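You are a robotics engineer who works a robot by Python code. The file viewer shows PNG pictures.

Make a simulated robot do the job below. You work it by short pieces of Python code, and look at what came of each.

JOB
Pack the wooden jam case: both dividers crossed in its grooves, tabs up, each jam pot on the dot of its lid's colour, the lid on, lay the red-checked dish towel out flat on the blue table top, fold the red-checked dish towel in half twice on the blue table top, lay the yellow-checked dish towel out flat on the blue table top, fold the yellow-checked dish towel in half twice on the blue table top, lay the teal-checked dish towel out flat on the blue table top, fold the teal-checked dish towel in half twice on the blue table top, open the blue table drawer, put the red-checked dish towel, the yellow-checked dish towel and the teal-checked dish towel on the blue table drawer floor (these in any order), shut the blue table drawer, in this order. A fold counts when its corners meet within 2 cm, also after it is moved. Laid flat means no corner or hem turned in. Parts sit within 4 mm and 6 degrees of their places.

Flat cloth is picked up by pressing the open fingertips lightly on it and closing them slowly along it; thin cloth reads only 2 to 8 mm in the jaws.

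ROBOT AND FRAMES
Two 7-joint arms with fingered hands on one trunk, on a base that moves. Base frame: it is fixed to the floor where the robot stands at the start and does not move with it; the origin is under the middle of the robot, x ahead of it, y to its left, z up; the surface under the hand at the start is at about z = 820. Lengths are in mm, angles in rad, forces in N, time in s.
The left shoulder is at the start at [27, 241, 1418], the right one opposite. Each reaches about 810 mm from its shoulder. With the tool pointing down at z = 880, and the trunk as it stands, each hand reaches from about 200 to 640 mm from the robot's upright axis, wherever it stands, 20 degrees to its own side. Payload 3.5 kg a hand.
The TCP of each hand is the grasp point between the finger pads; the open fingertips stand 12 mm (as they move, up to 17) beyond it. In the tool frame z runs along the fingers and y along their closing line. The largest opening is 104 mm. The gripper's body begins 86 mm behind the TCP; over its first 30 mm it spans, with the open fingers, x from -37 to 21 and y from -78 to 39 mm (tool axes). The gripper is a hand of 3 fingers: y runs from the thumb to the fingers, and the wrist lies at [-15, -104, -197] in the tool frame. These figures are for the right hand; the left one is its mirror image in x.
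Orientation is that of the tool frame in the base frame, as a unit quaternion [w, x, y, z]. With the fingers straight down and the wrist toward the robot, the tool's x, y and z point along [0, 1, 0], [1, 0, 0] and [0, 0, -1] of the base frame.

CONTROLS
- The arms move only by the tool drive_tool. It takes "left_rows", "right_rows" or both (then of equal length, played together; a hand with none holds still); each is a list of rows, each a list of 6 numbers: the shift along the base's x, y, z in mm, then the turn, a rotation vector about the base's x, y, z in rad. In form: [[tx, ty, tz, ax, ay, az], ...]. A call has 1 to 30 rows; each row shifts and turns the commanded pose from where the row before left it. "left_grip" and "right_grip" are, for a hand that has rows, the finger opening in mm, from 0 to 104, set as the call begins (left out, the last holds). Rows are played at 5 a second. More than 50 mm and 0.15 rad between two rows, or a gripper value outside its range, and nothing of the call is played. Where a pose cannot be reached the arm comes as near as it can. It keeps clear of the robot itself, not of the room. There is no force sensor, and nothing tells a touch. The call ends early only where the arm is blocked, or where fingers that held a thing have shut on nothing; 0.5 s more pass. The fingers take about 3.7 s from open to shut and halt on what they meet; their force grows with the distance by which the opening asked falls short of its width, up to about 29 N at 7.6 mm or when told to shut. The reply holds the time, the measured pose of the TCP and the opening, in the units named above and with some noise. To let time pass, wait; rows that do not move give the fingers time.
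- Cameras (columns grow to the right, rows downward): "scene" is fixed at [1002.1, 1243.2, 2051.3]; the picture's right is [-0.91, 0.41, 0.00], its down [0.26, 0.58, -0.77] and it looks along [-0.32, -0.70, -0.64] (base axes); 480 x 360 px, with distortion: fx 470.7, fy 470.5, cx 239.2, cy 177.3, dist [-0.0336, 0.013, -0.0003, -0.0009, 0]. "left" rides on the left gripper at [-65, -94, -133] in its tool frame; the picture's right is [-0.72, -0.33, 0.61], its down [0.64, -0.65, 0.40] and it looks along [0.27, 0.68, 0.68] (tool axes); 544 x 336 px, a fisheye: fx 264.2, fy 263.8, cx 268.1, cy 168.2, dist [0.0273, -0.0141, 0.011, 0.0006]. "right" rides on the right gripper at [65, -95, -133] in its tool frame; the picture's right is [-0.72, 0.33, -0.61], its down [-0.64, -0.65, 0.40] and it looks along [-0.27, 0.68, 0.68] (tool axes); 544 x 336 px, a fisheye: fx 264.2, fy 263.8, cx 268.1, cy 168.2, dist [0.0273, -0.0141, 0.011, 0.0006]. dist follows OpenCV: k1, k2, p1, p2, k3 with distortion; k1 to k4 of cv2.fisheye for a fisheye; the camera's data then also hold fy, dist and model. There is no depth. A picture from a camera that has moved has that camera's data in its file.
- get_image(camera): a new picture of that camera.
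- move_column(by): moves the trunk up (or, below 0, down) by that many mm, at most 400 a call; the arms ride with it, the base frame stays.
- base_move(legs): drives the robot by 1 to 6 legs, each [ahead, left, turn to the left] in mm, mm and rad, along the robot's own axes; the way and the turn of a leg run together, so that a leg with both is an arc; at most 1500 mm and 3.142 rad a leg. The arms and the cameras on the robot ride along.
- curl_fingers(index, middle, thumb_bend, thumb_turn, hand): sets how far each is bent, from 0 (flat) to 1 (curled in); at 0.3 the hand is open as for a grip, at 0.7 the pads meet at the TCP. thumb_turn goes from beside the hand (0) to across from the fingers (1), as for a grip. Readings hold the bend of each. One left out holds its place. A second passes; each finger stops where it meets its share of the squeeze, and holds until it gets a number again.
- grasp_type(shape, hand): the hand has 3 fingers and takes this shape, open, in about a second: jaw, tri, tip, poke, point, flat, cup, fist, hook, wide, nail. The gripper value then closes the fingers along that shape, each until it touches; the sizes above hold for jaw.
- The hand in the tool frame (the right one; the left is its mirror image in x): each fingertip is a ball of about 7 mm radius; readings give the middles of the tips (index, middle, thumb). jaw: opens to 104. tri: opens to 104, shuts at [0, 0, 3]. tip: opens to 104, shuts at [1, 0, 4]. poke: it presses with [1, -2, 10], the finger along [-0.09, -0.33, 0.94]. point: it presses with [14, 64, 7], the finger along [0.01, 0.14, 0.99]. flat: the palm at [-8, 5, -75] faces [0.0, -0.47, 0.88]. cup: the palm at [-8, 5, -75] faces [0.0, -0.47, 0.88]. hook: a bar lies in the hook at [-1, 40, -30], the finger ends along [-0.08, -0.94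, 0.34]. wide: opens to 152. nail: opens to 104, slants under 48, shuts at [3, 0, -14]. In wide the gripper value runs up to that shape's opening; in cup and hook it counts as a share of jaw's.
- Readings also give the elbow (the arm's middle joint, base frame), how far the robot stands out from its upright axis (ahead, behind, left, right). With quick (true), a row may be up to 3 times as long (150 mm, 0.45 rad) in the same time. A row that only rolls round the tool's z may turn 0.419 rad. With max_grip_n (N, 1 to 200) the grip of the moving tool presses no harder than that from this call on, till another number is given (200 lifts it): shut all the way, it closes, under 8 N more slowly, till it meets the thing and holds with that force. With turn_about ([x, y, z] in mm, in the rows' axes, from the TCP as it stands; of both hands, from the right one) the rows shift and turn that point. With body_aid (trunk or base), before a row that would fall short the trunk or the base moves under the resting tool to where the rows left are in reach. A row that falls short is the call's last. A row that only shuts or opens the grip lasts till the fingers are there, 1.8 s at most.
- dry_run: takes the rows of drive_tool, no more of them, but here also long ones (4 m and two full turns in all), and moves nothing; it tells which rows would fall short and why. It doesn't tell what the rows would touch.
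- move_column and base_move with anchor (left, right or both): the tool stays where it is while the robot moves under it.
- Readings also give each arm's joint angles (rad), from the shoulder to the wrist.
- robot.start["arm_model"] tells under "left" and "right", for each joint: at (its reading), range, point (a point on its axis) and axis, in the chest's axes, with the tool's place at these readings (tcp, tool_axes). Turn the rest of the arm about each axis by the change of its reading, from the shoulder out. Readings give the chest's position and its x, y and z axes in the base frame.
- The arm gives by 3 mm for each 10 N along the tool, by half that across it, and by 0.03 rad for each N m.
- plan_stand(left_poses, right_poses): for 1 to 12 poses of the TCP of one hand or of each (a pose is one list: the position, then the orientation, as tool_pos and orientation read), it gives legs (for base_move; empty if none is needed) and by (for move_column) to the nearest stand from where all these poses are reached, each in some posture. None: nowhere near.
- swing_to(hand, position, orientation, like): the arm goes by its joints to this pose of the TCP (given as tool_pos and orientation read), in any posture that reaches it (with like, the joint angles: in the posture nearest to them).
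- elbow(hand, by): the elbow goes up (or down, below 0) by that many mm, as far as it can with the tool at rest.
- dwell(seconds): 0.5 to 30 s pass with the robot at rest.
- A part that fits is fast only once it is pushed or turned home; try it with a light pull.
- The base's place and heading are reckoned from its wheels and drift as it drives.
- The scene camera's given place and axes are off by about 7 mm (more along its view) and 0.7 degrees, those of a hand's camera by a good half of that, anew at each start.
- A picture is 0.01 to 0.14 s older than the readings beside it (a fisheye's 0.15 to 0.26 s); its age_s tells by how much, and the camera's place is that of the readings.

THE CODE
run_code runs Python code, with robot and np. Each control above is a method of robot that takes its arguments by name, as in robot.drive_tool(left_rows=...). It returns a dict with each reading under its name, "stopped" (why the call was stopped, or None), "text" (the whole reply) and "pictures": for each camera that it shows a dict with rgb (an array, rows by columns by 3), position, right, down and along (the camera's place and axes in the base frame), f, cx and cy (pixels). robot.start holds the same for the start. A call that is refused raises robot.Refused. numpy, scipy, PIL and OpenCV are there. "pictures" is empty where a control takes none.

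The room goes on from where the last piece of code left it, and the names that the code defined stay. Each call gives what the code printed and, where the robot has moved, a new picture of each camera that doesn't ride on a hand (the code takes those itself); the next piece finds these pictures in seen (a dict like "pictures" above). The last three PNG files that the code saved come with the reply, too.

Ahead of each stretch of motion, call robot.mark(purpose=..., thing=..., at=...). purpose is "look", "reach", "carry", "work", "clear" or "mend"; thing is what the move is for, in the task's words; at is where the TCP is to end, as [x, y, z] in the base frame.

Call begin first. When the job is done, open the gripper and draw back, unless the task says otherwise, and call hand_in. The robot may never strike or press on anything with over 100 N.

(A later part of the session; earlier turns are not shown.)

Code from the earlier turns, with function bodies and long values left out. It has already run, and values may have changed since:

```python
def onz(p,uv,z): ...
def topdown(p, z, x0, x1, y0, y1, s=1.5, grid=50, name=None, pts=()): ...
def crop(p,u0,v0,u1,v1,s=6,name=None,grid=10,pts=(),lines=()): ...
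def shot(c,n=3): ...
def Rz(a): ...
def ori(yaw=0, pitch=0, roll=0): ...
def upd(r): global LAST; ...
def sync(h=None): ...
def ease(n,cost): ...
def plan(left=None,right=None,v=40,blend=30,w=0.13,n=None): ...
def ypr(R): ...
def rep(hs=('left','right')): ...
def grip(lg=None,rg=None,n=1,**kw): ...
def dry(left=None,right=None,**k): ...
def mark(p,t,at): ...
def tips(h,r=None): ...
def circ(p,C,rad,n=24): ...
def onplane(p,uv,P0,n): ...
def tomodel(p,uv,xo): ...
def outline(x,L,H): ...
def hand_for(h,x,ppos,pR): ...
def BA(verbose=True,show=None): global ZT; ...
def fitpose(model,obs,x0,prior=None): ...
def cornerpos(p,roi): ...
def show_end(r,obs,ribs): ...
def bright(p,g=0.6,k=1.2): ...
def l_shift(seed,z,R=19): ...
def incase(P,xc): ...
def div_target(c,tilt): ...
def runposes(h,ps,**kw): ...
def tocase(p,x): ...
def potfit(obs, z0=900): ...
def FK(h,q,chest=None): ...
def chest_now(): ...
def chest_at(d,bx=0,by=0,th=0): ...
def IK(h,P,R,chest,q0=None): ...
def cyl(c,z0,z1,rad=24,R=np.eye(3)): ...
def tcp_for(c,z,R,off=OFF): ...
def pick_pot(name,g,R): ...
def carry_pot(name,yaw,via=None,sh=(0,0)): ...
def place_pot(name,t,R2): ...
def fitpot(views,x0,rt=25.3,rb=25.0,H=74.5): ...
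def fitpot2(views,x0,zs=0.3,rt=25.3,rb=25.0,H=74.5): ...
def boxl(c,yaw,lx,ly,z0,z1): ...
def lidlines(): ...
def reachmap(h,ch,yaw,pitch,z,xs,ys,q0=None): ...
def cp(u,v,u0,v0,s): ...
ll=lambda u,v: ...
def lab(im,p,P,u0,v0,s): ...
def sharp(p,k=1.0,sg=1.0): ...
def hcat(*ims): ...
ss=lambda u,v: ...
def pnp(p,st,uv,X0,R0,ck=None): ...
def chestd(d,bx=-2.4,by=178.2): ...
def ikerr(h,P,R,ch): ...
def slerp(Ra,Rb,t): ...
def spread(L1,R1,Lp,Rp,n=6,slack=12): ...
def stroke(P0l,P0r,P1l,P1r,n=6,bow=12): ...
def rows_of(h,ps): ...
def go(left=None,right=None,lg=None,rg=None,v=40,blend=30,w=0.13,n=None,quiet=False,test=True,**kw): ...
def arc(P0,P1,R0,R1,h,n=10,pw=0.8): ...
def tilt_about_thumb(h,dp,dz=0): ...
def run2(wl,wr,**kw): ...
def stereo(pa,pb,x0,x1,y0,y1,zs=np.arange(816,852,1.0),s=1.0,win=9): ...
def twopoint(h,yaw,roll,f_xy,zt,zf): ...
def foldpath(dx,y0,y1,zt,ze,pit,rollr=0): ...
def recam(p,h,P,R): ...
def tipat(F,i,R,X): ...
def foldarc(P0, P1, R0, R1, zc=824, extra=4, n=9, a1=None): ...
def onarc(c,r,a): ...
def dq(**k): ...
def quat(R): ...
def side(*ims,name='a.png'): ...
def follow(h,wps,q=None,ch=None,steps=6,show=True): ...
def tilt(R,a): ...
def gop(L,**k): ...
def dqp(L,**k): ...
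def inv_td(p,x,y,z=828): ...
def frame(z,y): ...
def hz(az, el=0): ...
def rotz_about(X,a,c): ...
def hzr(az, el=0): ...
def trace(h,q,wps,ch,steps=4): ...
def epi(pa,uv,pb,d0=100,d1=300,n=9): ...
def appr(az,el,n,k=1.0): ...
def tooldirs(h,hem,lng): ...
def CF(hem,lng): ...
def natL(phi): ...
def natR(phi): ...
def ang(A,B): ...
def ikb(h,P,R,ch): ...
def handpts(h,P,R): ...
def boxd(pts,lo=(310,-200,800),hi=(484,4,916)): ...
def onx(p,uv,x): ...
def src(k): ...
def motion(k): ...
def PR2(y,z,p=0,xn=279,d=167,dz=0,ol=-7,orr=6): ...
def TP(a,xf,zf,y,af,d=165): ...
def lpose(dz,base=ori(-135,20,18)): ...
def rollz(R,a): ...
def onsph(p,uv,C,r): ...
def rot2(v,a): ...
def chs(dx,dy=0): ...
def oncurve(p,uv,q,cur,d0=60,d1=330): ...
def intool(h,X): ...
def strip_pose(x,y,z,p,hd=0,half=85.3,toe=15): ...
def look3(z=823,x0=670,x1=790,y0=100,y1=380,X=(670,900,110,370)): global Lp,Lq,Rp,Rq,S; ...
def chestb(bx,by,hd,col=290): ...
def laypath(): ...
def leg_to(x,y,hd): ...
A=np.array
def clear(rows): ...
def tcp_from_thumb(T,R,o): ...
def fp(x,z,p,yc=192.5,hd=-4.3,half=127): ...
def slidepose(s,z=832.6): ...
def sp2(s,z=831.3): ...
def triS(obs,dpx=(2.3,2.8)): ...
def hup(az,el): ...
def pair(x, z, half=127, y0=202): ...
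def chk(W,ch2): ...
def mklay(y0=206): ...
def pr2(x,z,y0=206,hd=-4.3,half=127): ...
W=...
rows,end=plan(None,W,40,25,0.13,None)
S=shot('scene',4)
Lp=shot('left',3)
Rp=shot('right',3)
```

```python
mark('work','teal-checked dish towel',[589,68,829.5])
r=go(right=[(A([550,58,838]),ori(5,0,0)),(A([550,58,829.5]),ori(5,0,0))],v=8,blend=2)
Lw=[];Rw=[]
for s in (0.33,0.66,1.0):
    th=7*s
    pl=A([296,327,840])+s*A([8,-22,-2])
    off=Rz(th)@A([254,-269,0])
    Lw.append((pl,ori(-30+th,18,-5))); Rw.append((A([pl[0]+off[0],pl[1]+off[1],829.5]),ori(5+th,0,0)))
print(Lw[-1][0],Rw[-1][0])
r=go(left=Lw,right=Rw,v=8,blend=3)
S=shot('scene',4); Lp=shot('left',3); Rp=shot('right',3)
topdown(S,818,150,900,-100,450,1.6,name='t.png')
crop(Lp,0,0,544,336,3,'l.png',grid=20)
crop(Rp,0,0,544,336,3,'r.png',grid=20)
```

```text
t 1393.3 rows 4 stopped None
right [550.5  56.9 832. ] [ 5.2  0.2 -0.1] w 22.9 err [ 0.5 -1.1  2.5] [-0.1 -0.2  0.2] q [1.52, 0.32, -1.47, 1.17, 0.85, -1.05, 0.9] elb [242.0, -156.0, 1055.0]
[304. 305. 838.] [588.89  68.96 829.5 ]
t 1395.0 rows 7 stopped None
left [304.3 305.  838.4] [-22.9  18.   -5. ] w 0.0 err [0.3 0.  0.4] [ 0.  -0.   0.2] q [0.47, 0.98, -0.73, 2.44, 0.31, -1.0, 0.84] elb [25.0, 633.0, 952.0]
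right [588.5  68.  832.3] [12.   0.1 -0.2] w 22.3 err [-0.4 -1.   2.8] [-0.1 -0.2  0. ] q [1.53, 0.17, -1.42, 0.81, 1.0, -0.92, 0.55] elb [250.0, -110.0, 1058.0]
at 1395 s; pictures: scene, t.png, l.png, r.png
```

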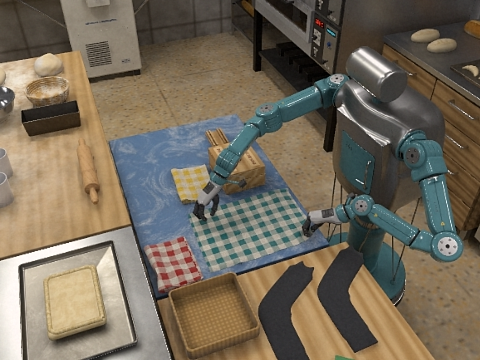

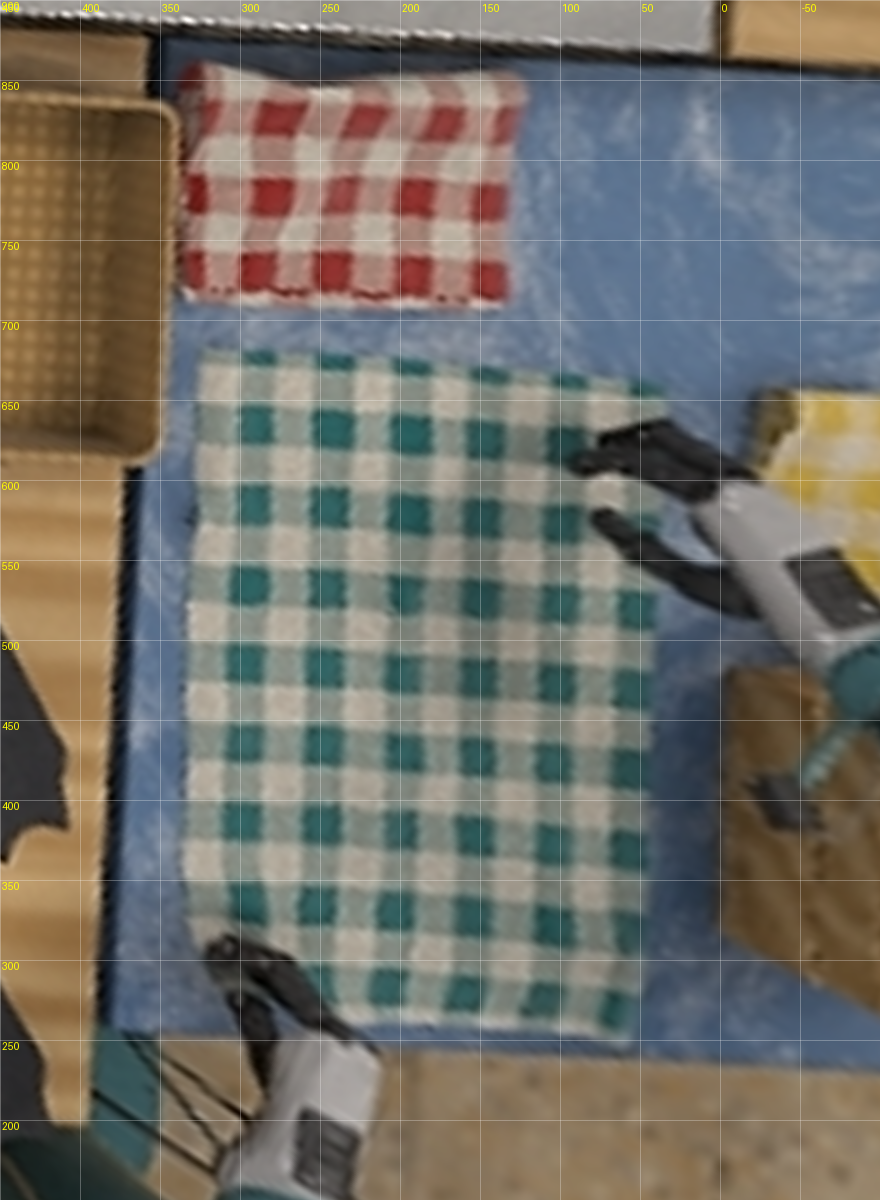

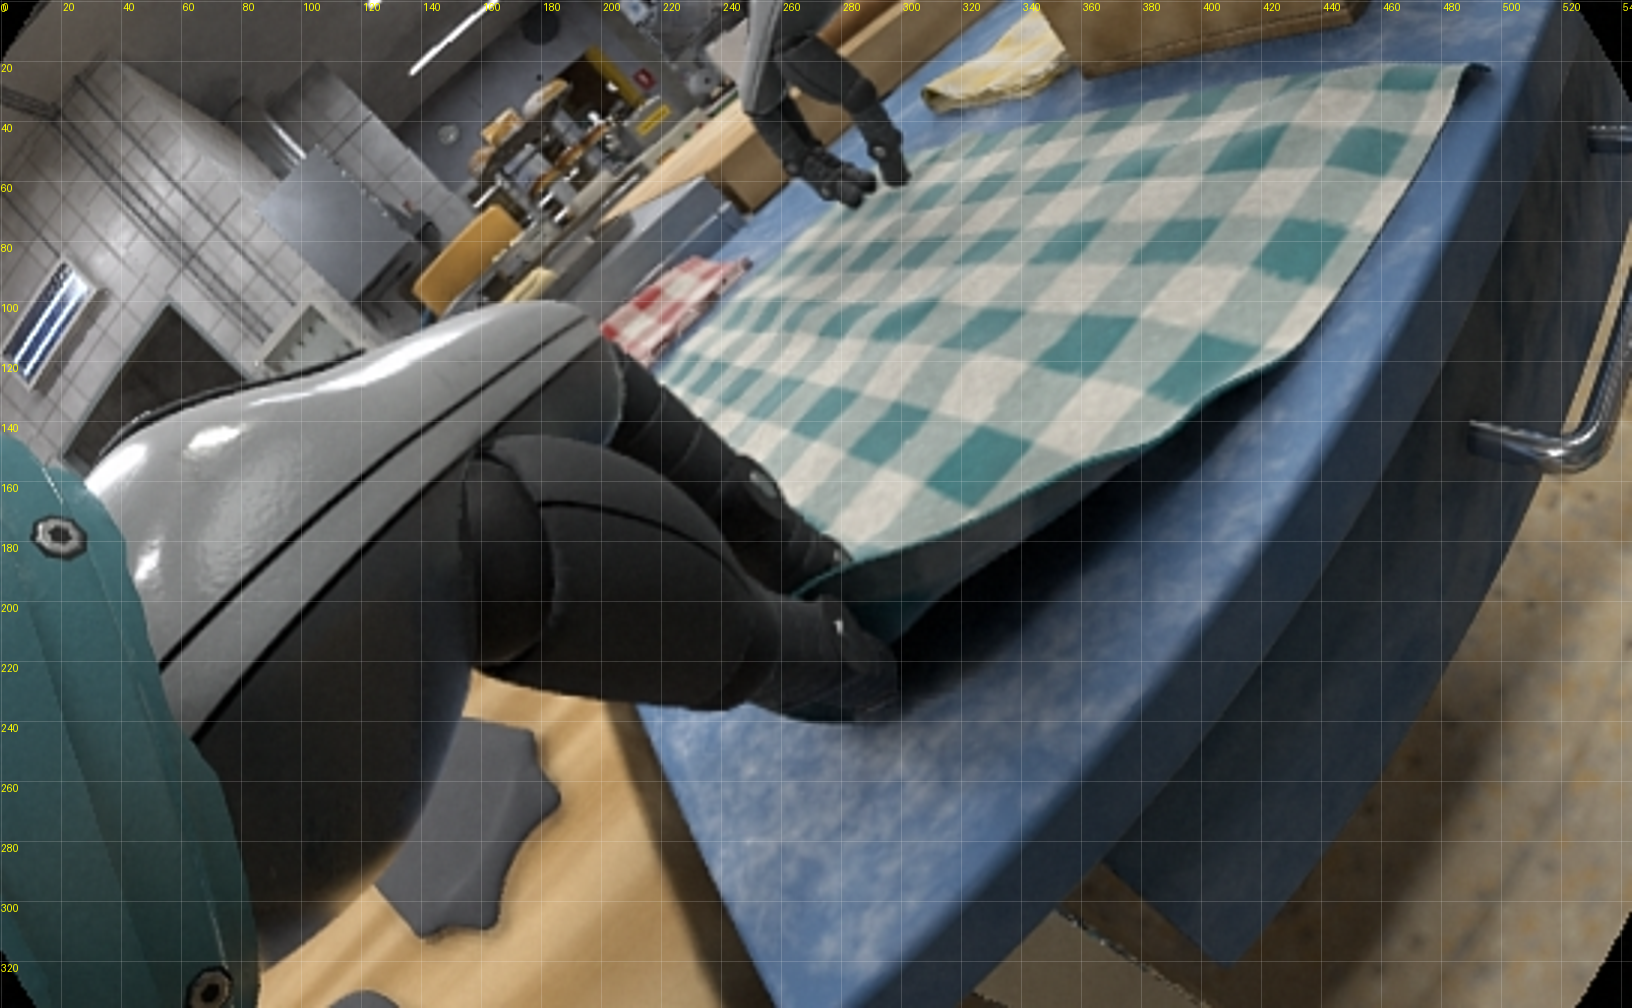

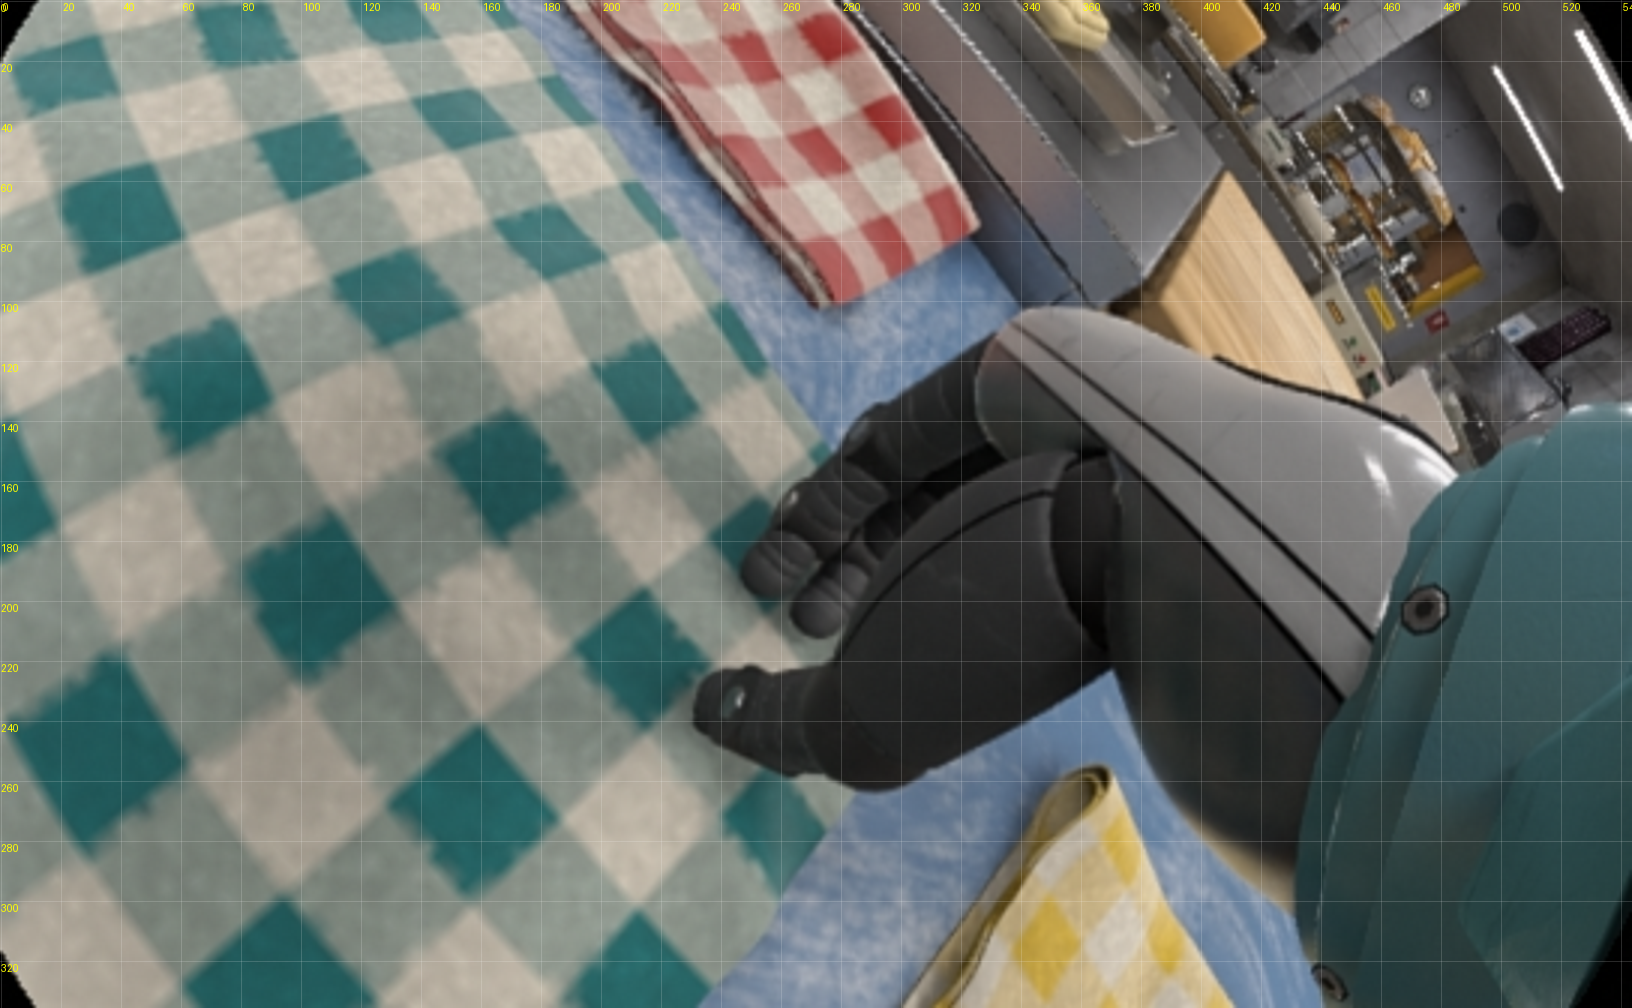

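```python
Lp=shot('left',6)
a=crop(Lp,440,0,530,70,9,None)
b=crop(bright(Lp,0.5,1.0) if False else Lp,230,160,330,250,8,None)
side(a,b,name='a.png')
crop(S,270,175,330,250,14,'s.png')
print(tips('left'))
```

```text
[[309.12 296.29 836.97]
 [311.54 314.65 835.22]
 [300.93 304.85 833.21]]
at 1395 s; pictures: a.png, s.png
```

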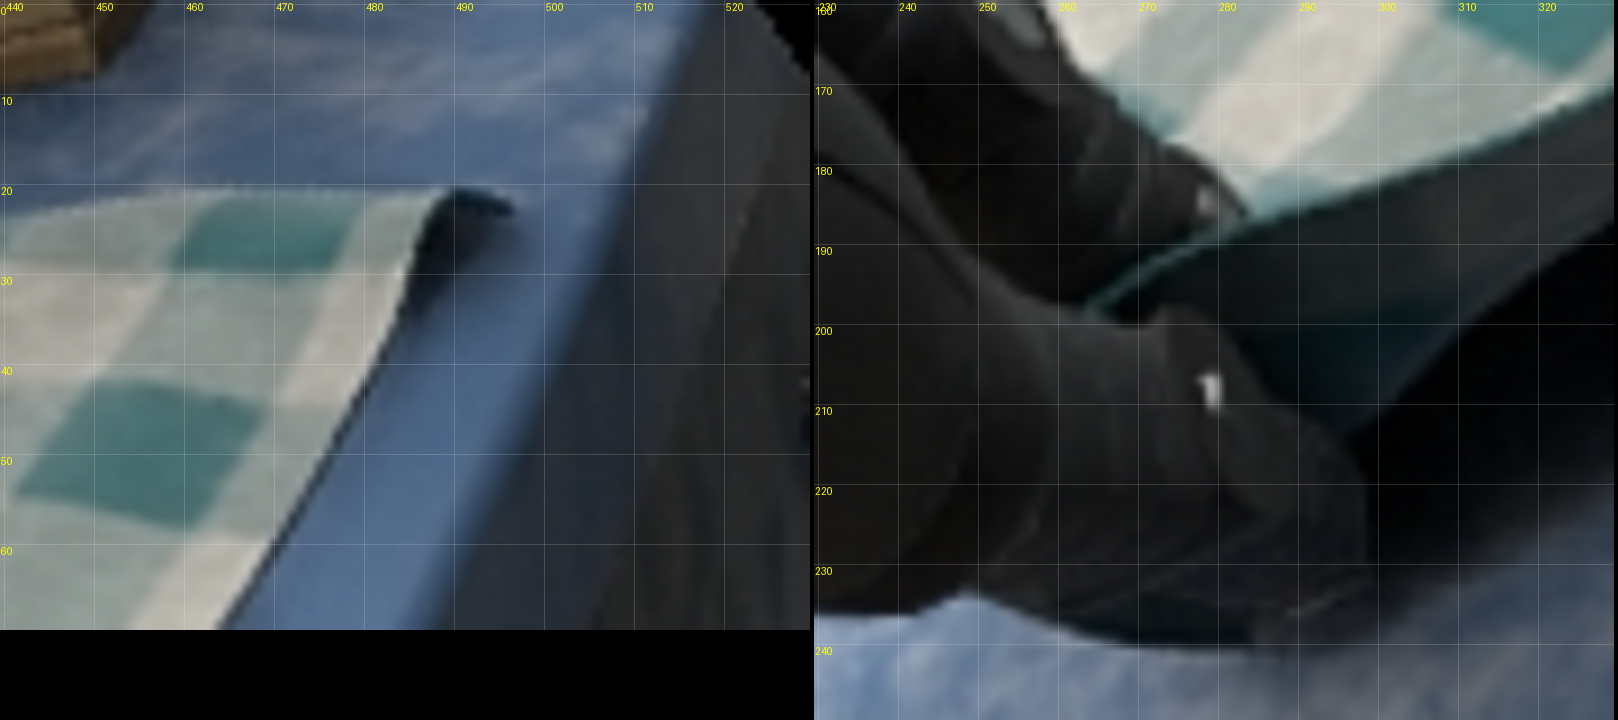

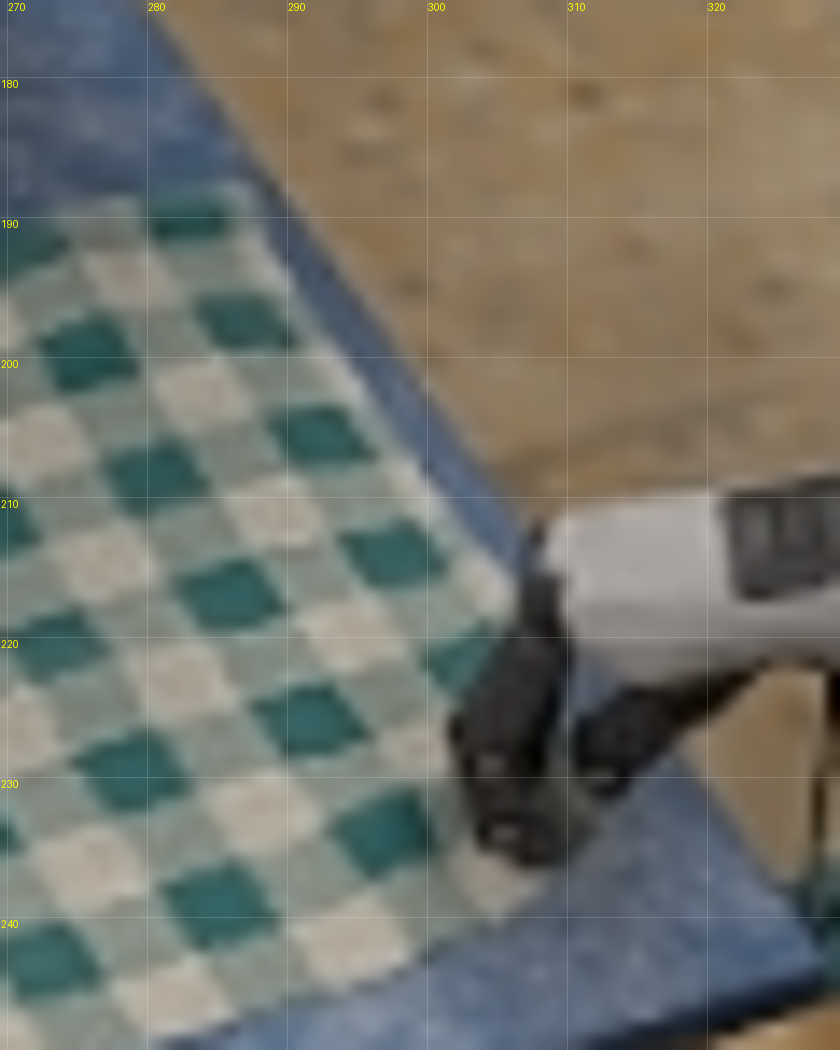

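```python
mark('work','teal-checked dish towel',[305,318,838])
r=go(left=[(A([305,318,838]),ori(-24,18,-5))],right=[(A([587,77,829.5]),ori(11.2,0,0))],v=5,blend=2)
Lp=shot('left',6); S=shot('scene',4)
a=crop(Lp,440,0,530,70,9,None)
b=crop(S,270,175,330,250,10,None)
side(a,b,name='a.png')
topdown(S,818,150,900,-100,450,1.6,name='t.png')
```

```text
t 1396.8 rows 5 stopped None
left [304.9 317.9 838.5] [-23.9  18.   -5. ] w 0.0 err [-0.1 -0.1  0.5] [-0. -0.  0.] q [0.46, 1.04, -0.7, 2.44, 0.36, -0.93, 0.83] elb [19.0, 645.0, 967.0]
right [588.1  74.9 832. ] [11.4  0.3 -0.4] w 23.9 err [ 1.1 -2.1  2.5] [-0.3 -0.4  0.2] q [1.53, 0.16, -1.42, 0.81, 0.98, -0.92, 0.58] elb [250.0, -105.0, 1058.0]
at 1397 s; pictures: scene, a.png, t.png
```

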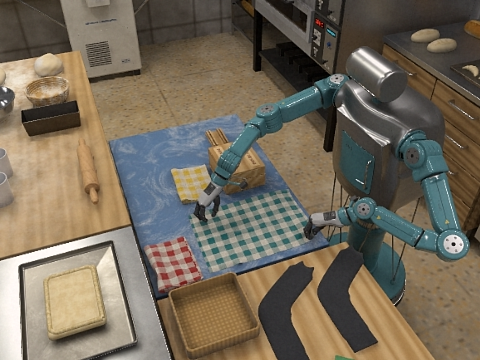

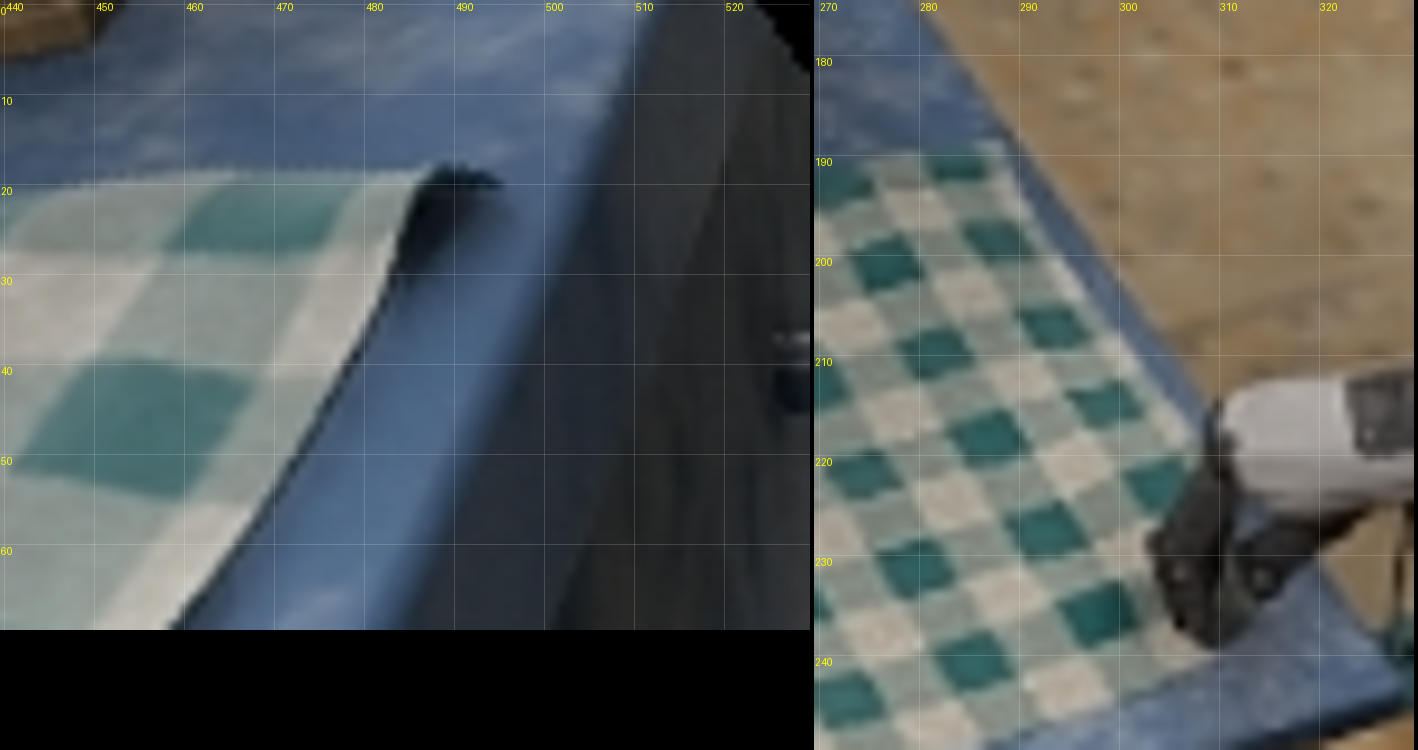

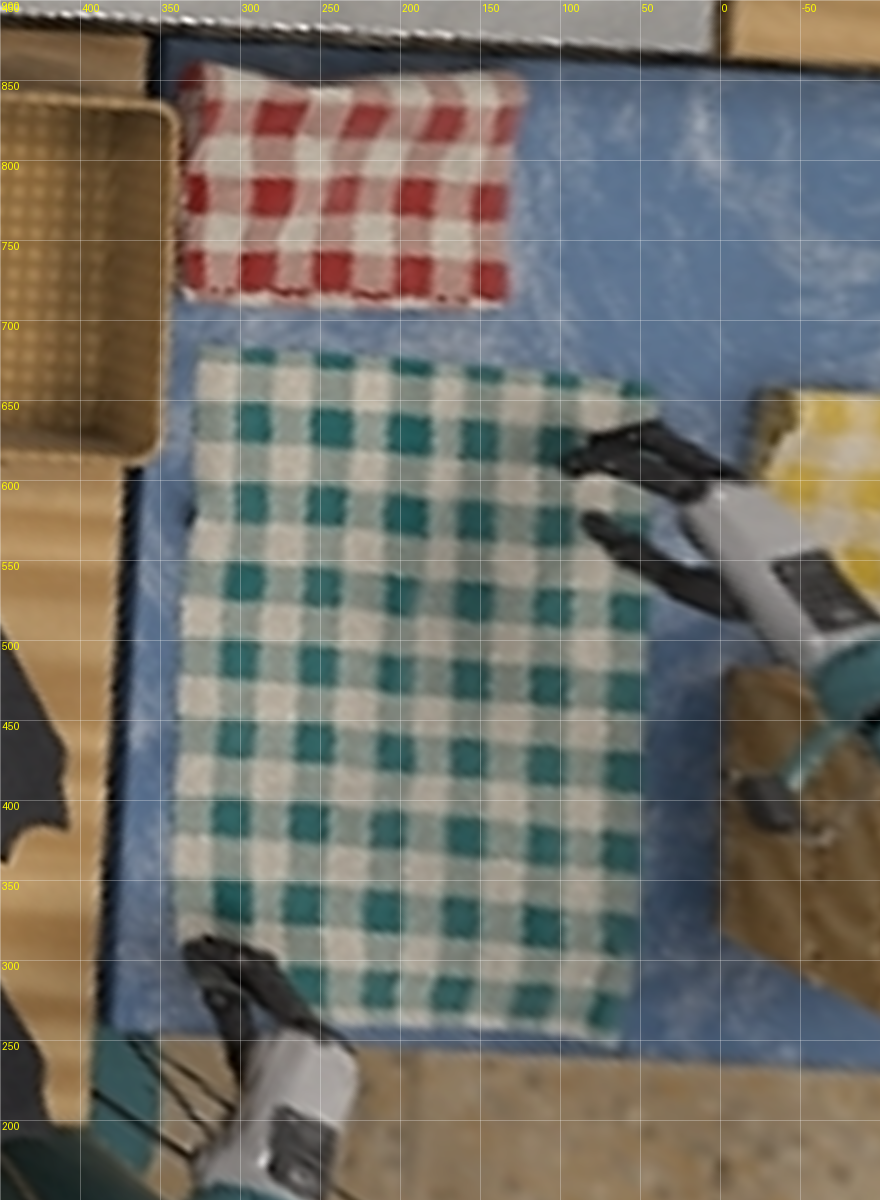

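```python
mark('clear','teal-checked dish towel',[262,322,872])
r=go(left=[(A([304,318,842]),ori(-24,18,-5))],right=[(A([587,77,842]),ori(11,0,0))],lg=22,n=5)
WL=[(A([272,326,844]),ori(-22,8,-3)),(A([262,322,872]),ori(-18,2,0))]
WR=[(A([560,82,872]),ori(10,0,0)),(A([485,92,878]),ori(10,0,0))]
rows,end=plan(WL,WR,22,10,0.13,None); print(clear(rows))
r=go(left=WL,right=WR,v=22,blend=10)
Lp=shot('left',4); S=shot('scene',4)
crop(Lp,0,0,544,336,3,'l.png',grid=20)
topdown(S,818,150,900,-100,450,1.6,name='t.png')
```

```text
t 1398.2 rows 5 stopped None
left [304.7 317.7 841.8] [-23.9  18.   -5. ] w 23.3 err [ 0.7 -0.3 -0.2] [-0. -0.  0.] q [0.46, 1.04, -0.7, 2.44, 0.37, -0.94, 0.83] elb [20.0, 645.0, 969.0]
right [587.2  75.9 841.5] [10.9  0.3 -0.4] w 22.1 err [ 0.2 -1.1 -0.5] [-0.3 -0.4 -0.1] q [1.55, 0.16, -1.42, 0.84, 0.98, -0.95, 0.6] elb [251.0, -108.0, 1062.0]
([40, 45, 52, 47, 50, 52, 53], [229, 229, 216, 196, 177, 162, 156])
Traceback (most recent call last):
  File "code665", line 6, in <module>
    r=go(left=WL,right=WR,v=22,blend=10)
  File "code155", line 8, in go
    if 'every row' not in t: raise RuntimeError('NOT RUN: '+t)
                             ^^^^^^^^^^^^^^^^^^^^^^^^^^^^^^^^^
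RuntimeError: NOT RUN: left hand would fall short: row 3, 4, 5, 6 (row 3: joint 4 at its end (1 is at the shoulder); short by 11.0 mm and 0.052 rad; the last pose is in reach with the trunk moved by 50.0 mm; with body_aid the robot looks for a place from which the rows are in reach)
left fingertips at the last pose, as now bent (base frame): [[277.0, 310.0, 869.0], [284.0, 326.0, 869.0], [244.0, 327.0, 868.0]]
right fingertips at the last pose, as now bent (base frame): [[502.0, 100.0, 874.0], [505.0, 83.0, 874.0], [467.0, 88.0, 875.0]]
at 1398 s; pictures: scene
```

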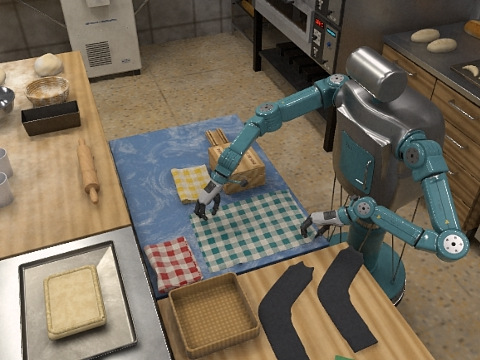

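```python
Lp=shot('left',4); S=shot('scene',4)
crop(bright(Lp,0.7,1.0),140,100,400,300,5,'l.png',grid=20)
crop(S,270,175,340,260,12,'s.png')
print(tips('left'))
```

```text
[[319.01 304.57 843.41]
 [326.73 318.75 842.97]
 [289.19 323.86 833.26]]
at 1398 s; pictures: l.png, s.png
```

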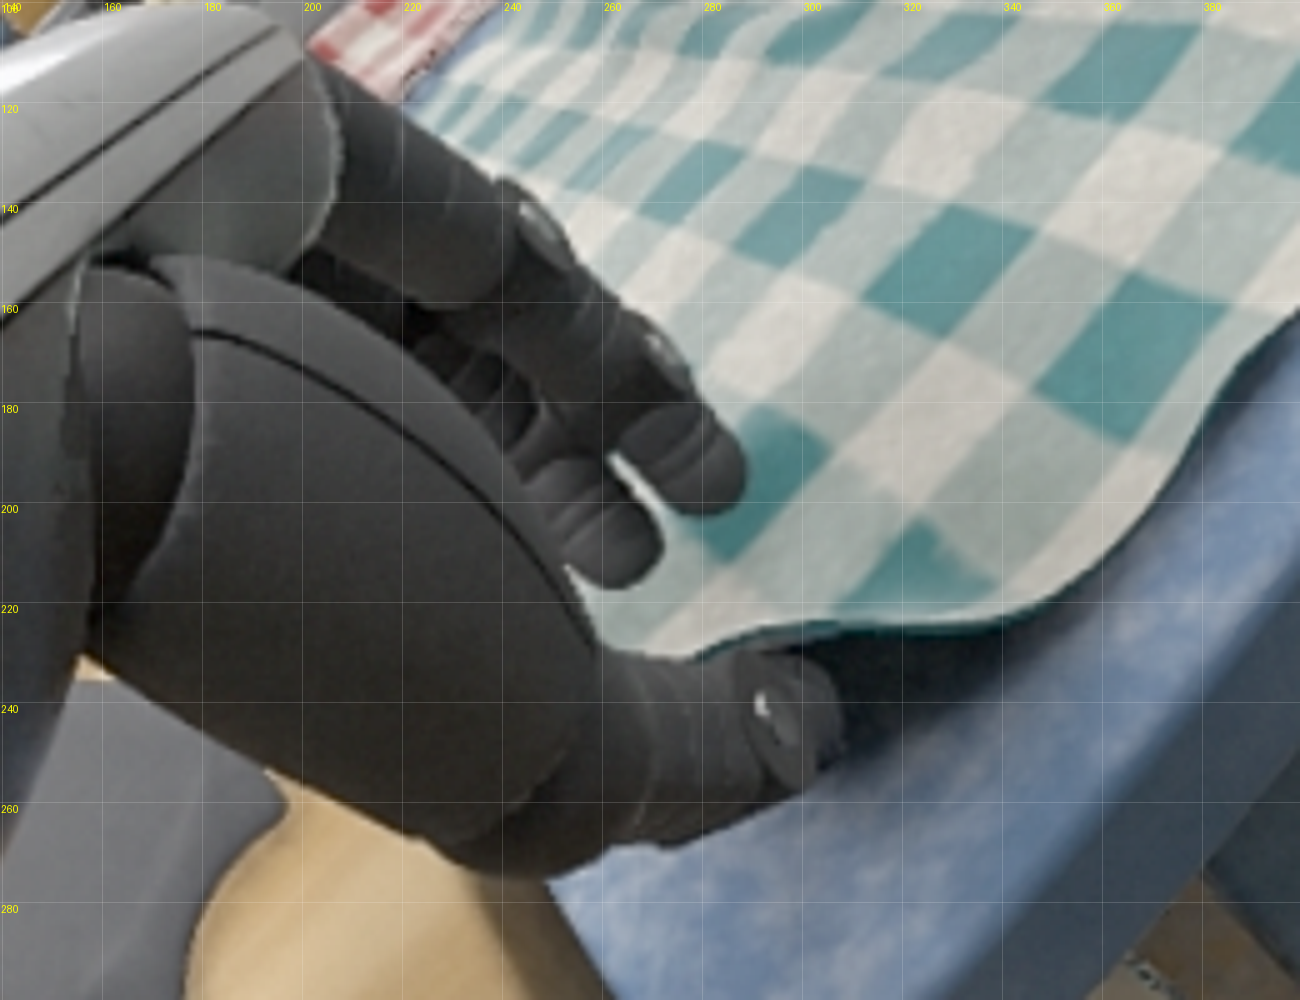

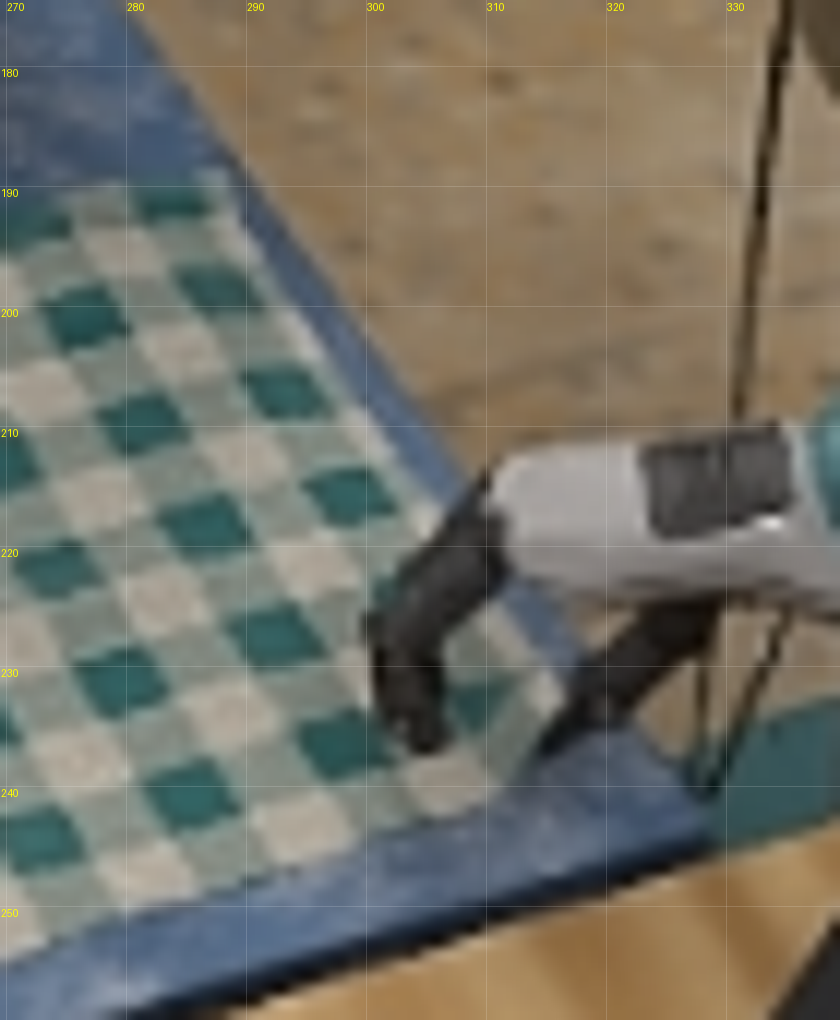

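```python
print([round(boxd(handpts('right',A([x,77,842]),ori(11,0,0)))) for x in (587,540,500,460,417)])
mark('clear','teal-checked dish towel',[134,318,842])
r=upd(robot.base_move(legs=[[-170,0,0]])); sync(); print(r['stopped']); rep()
print({k:v for k,v in r.items() if 'base' in k})
Lp=shot('left',4); Rp=shot('right',4); S=shot('scene',4)
crop(bright(Lp,0.8,1.0),0,0,544,336,3,'l.png',grid=20)
crop(bright(Rp,0.8,1.0),0,0,544,336,3,'r.png',grid=20)
topdown(S,818,150,900,-100,450,1.6,name='t.png')
```

```text
[42, 25, 25, 25, 25]
None
left [135.8 314.5 842.2] [-24.2  18.1  -5. ] w 23.3 err [0. 0. 0.] [0. 0. 0.] q [0.46, 1.04, -0.7, 2.44, 0.37, -0.94, 0.83] elb [-147.0, 644.0, 969.0]
right [417.   71.4 842.3] [10.7  0.2 -0. ] w 22.1 err [0. 0. 0.] [0. 0. 0.] q [1.55, 0.16, -1.41, 0.83, 0.98, -0.95, 0.59] elb [81.0, -110.0, 1062.0]
{}
at 1405 s; pictures: scene, l.png, r.png, t.png
```

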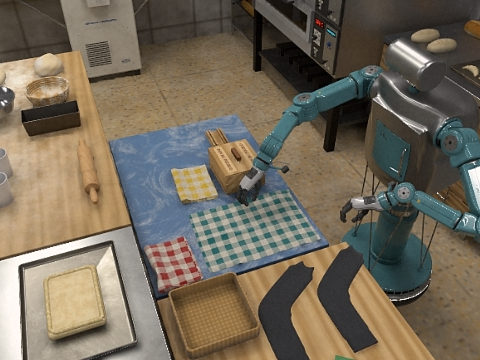

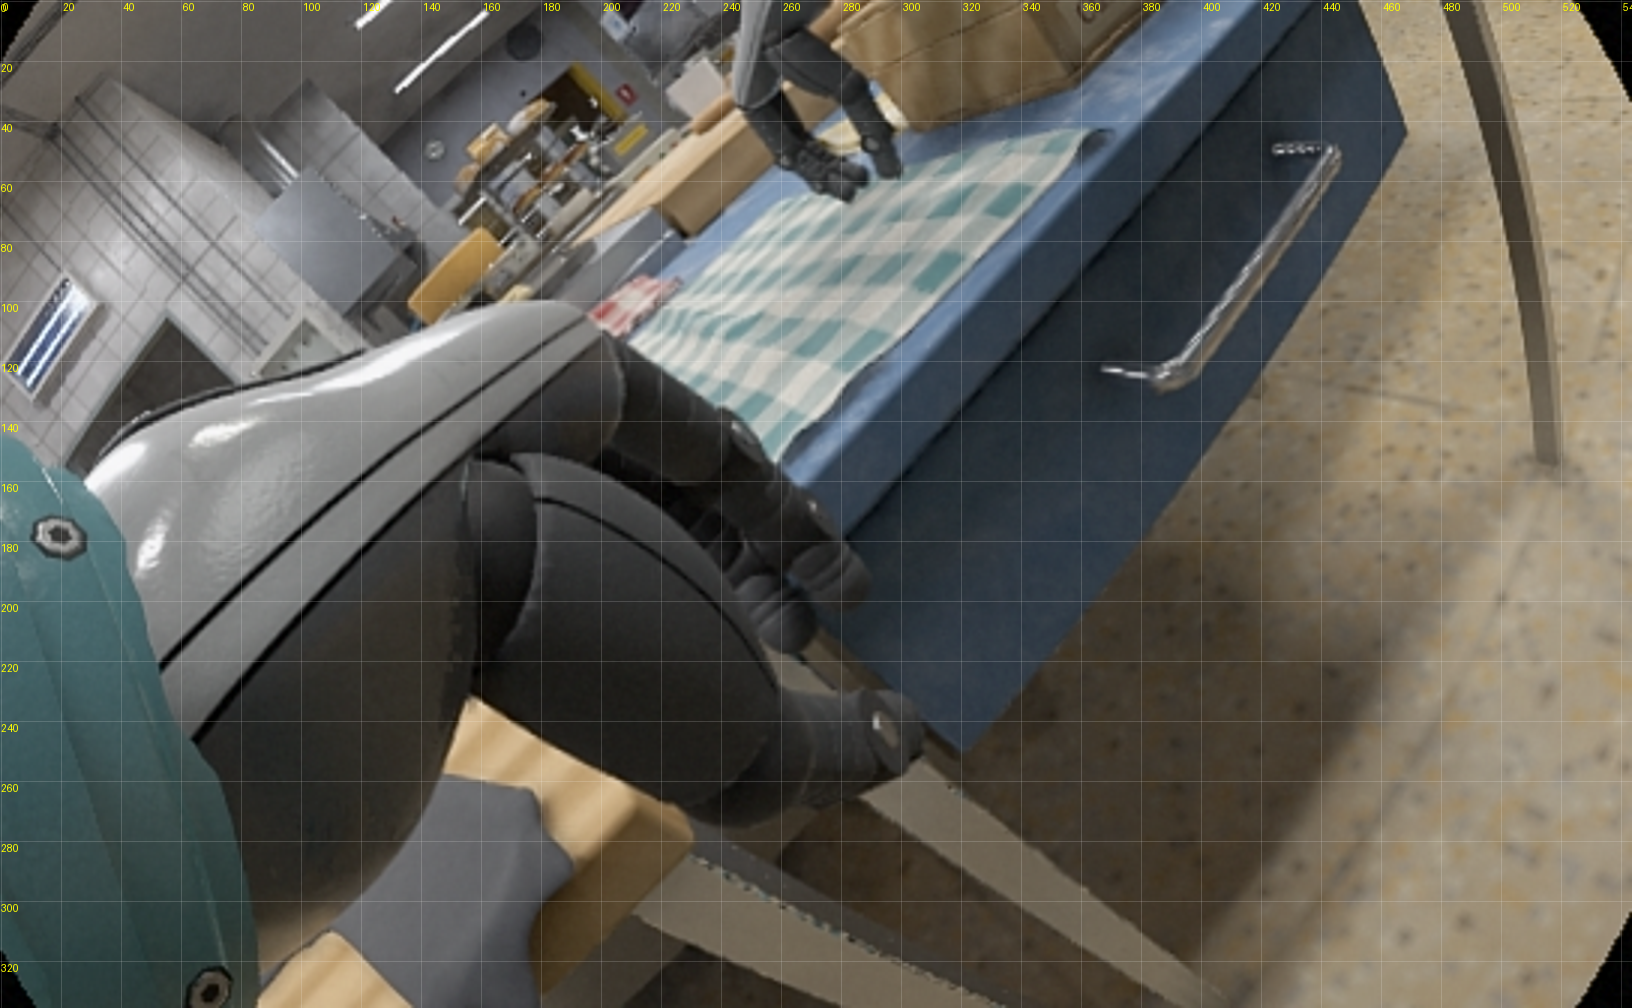

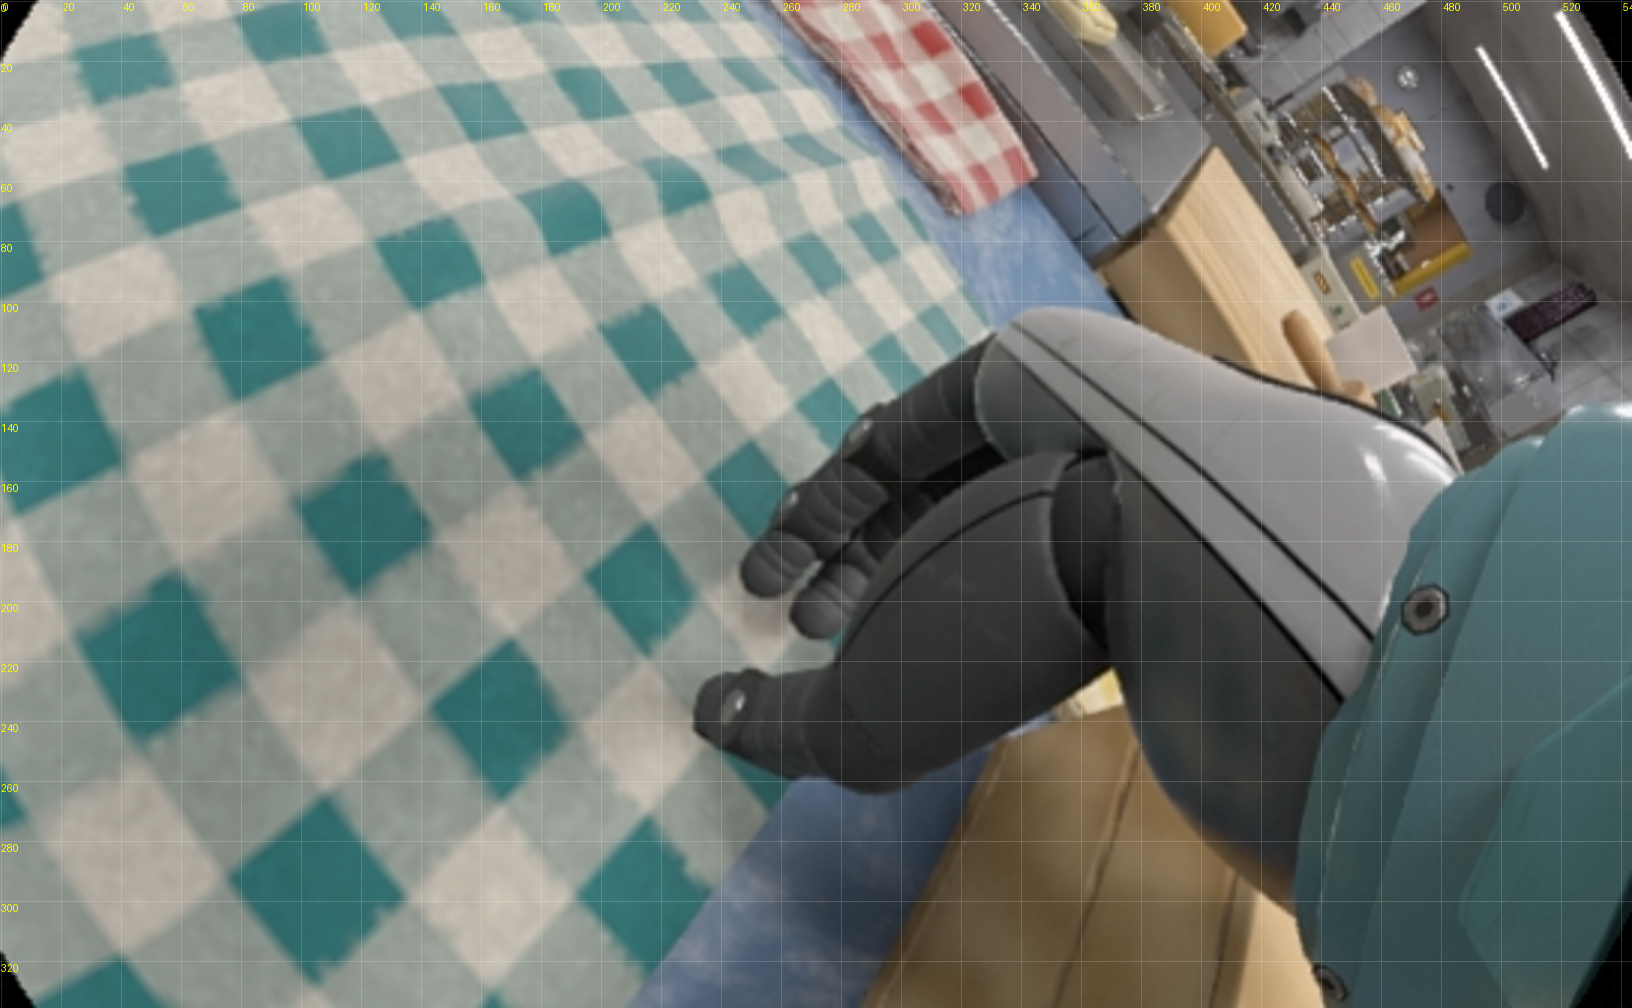

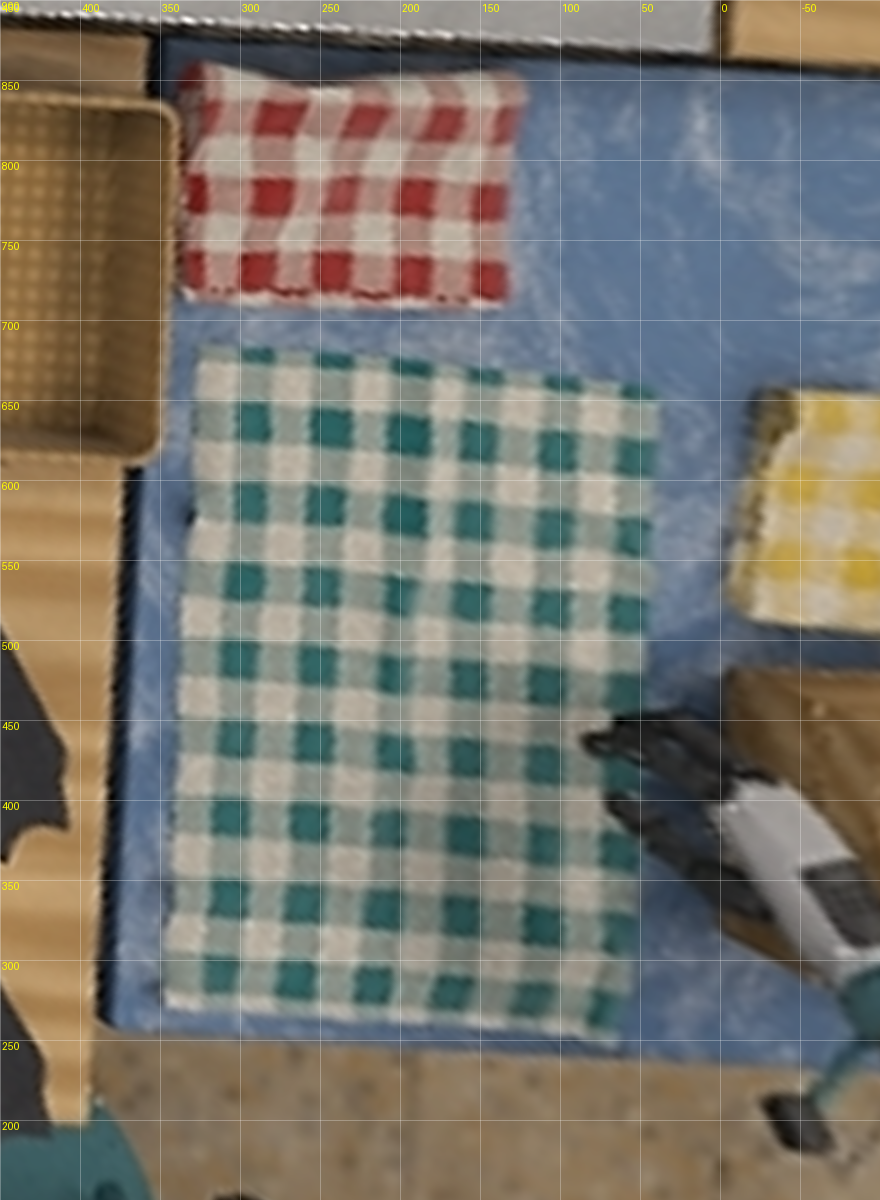

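```python
Lp=shot('left',8); S=shot('scene',8)
a=crop(bright(Lp,0.7,1.0),335,30,385,75,16,None,grid=5)
b=crop(S,272,180,300,205,28,None,grid=5)
side(a,b,name='a.png')
# table near edge from left cam
for uv in ((386,36),(340,85),(300,128),(272,160)): print(onz(Lp,uv,817.8).round(1))
print('tip',onz(Lp,(370.5,43),819).round(1),'hem',[onz(Lp,uv,820).round(1) for uv in ((350,63),(330,88),(300,112),(275,136))])
print('right edge',[onz(Lp,uv,820).round(1) for uv in ((335,45.5),(315,49))])
```

```text
[227.   39.5 817.8]
[236.2 147.7 817.8]
[242.1 220.6 817.8]
[243.1 268.  817.8]
tip [245.7  54.4 819. ] hem [array([250.3, 103.3, 820. ]), array([246.4, 155.1, 820. ]), array([264.9, 197.7, 820. ]), array([273.1, 238.5, 820. ])]
right edge [array([336.2,  34.4, 820. ]), array([401.4,  24.5, 820. ])]
at 1405 s; pictures: a.png
```

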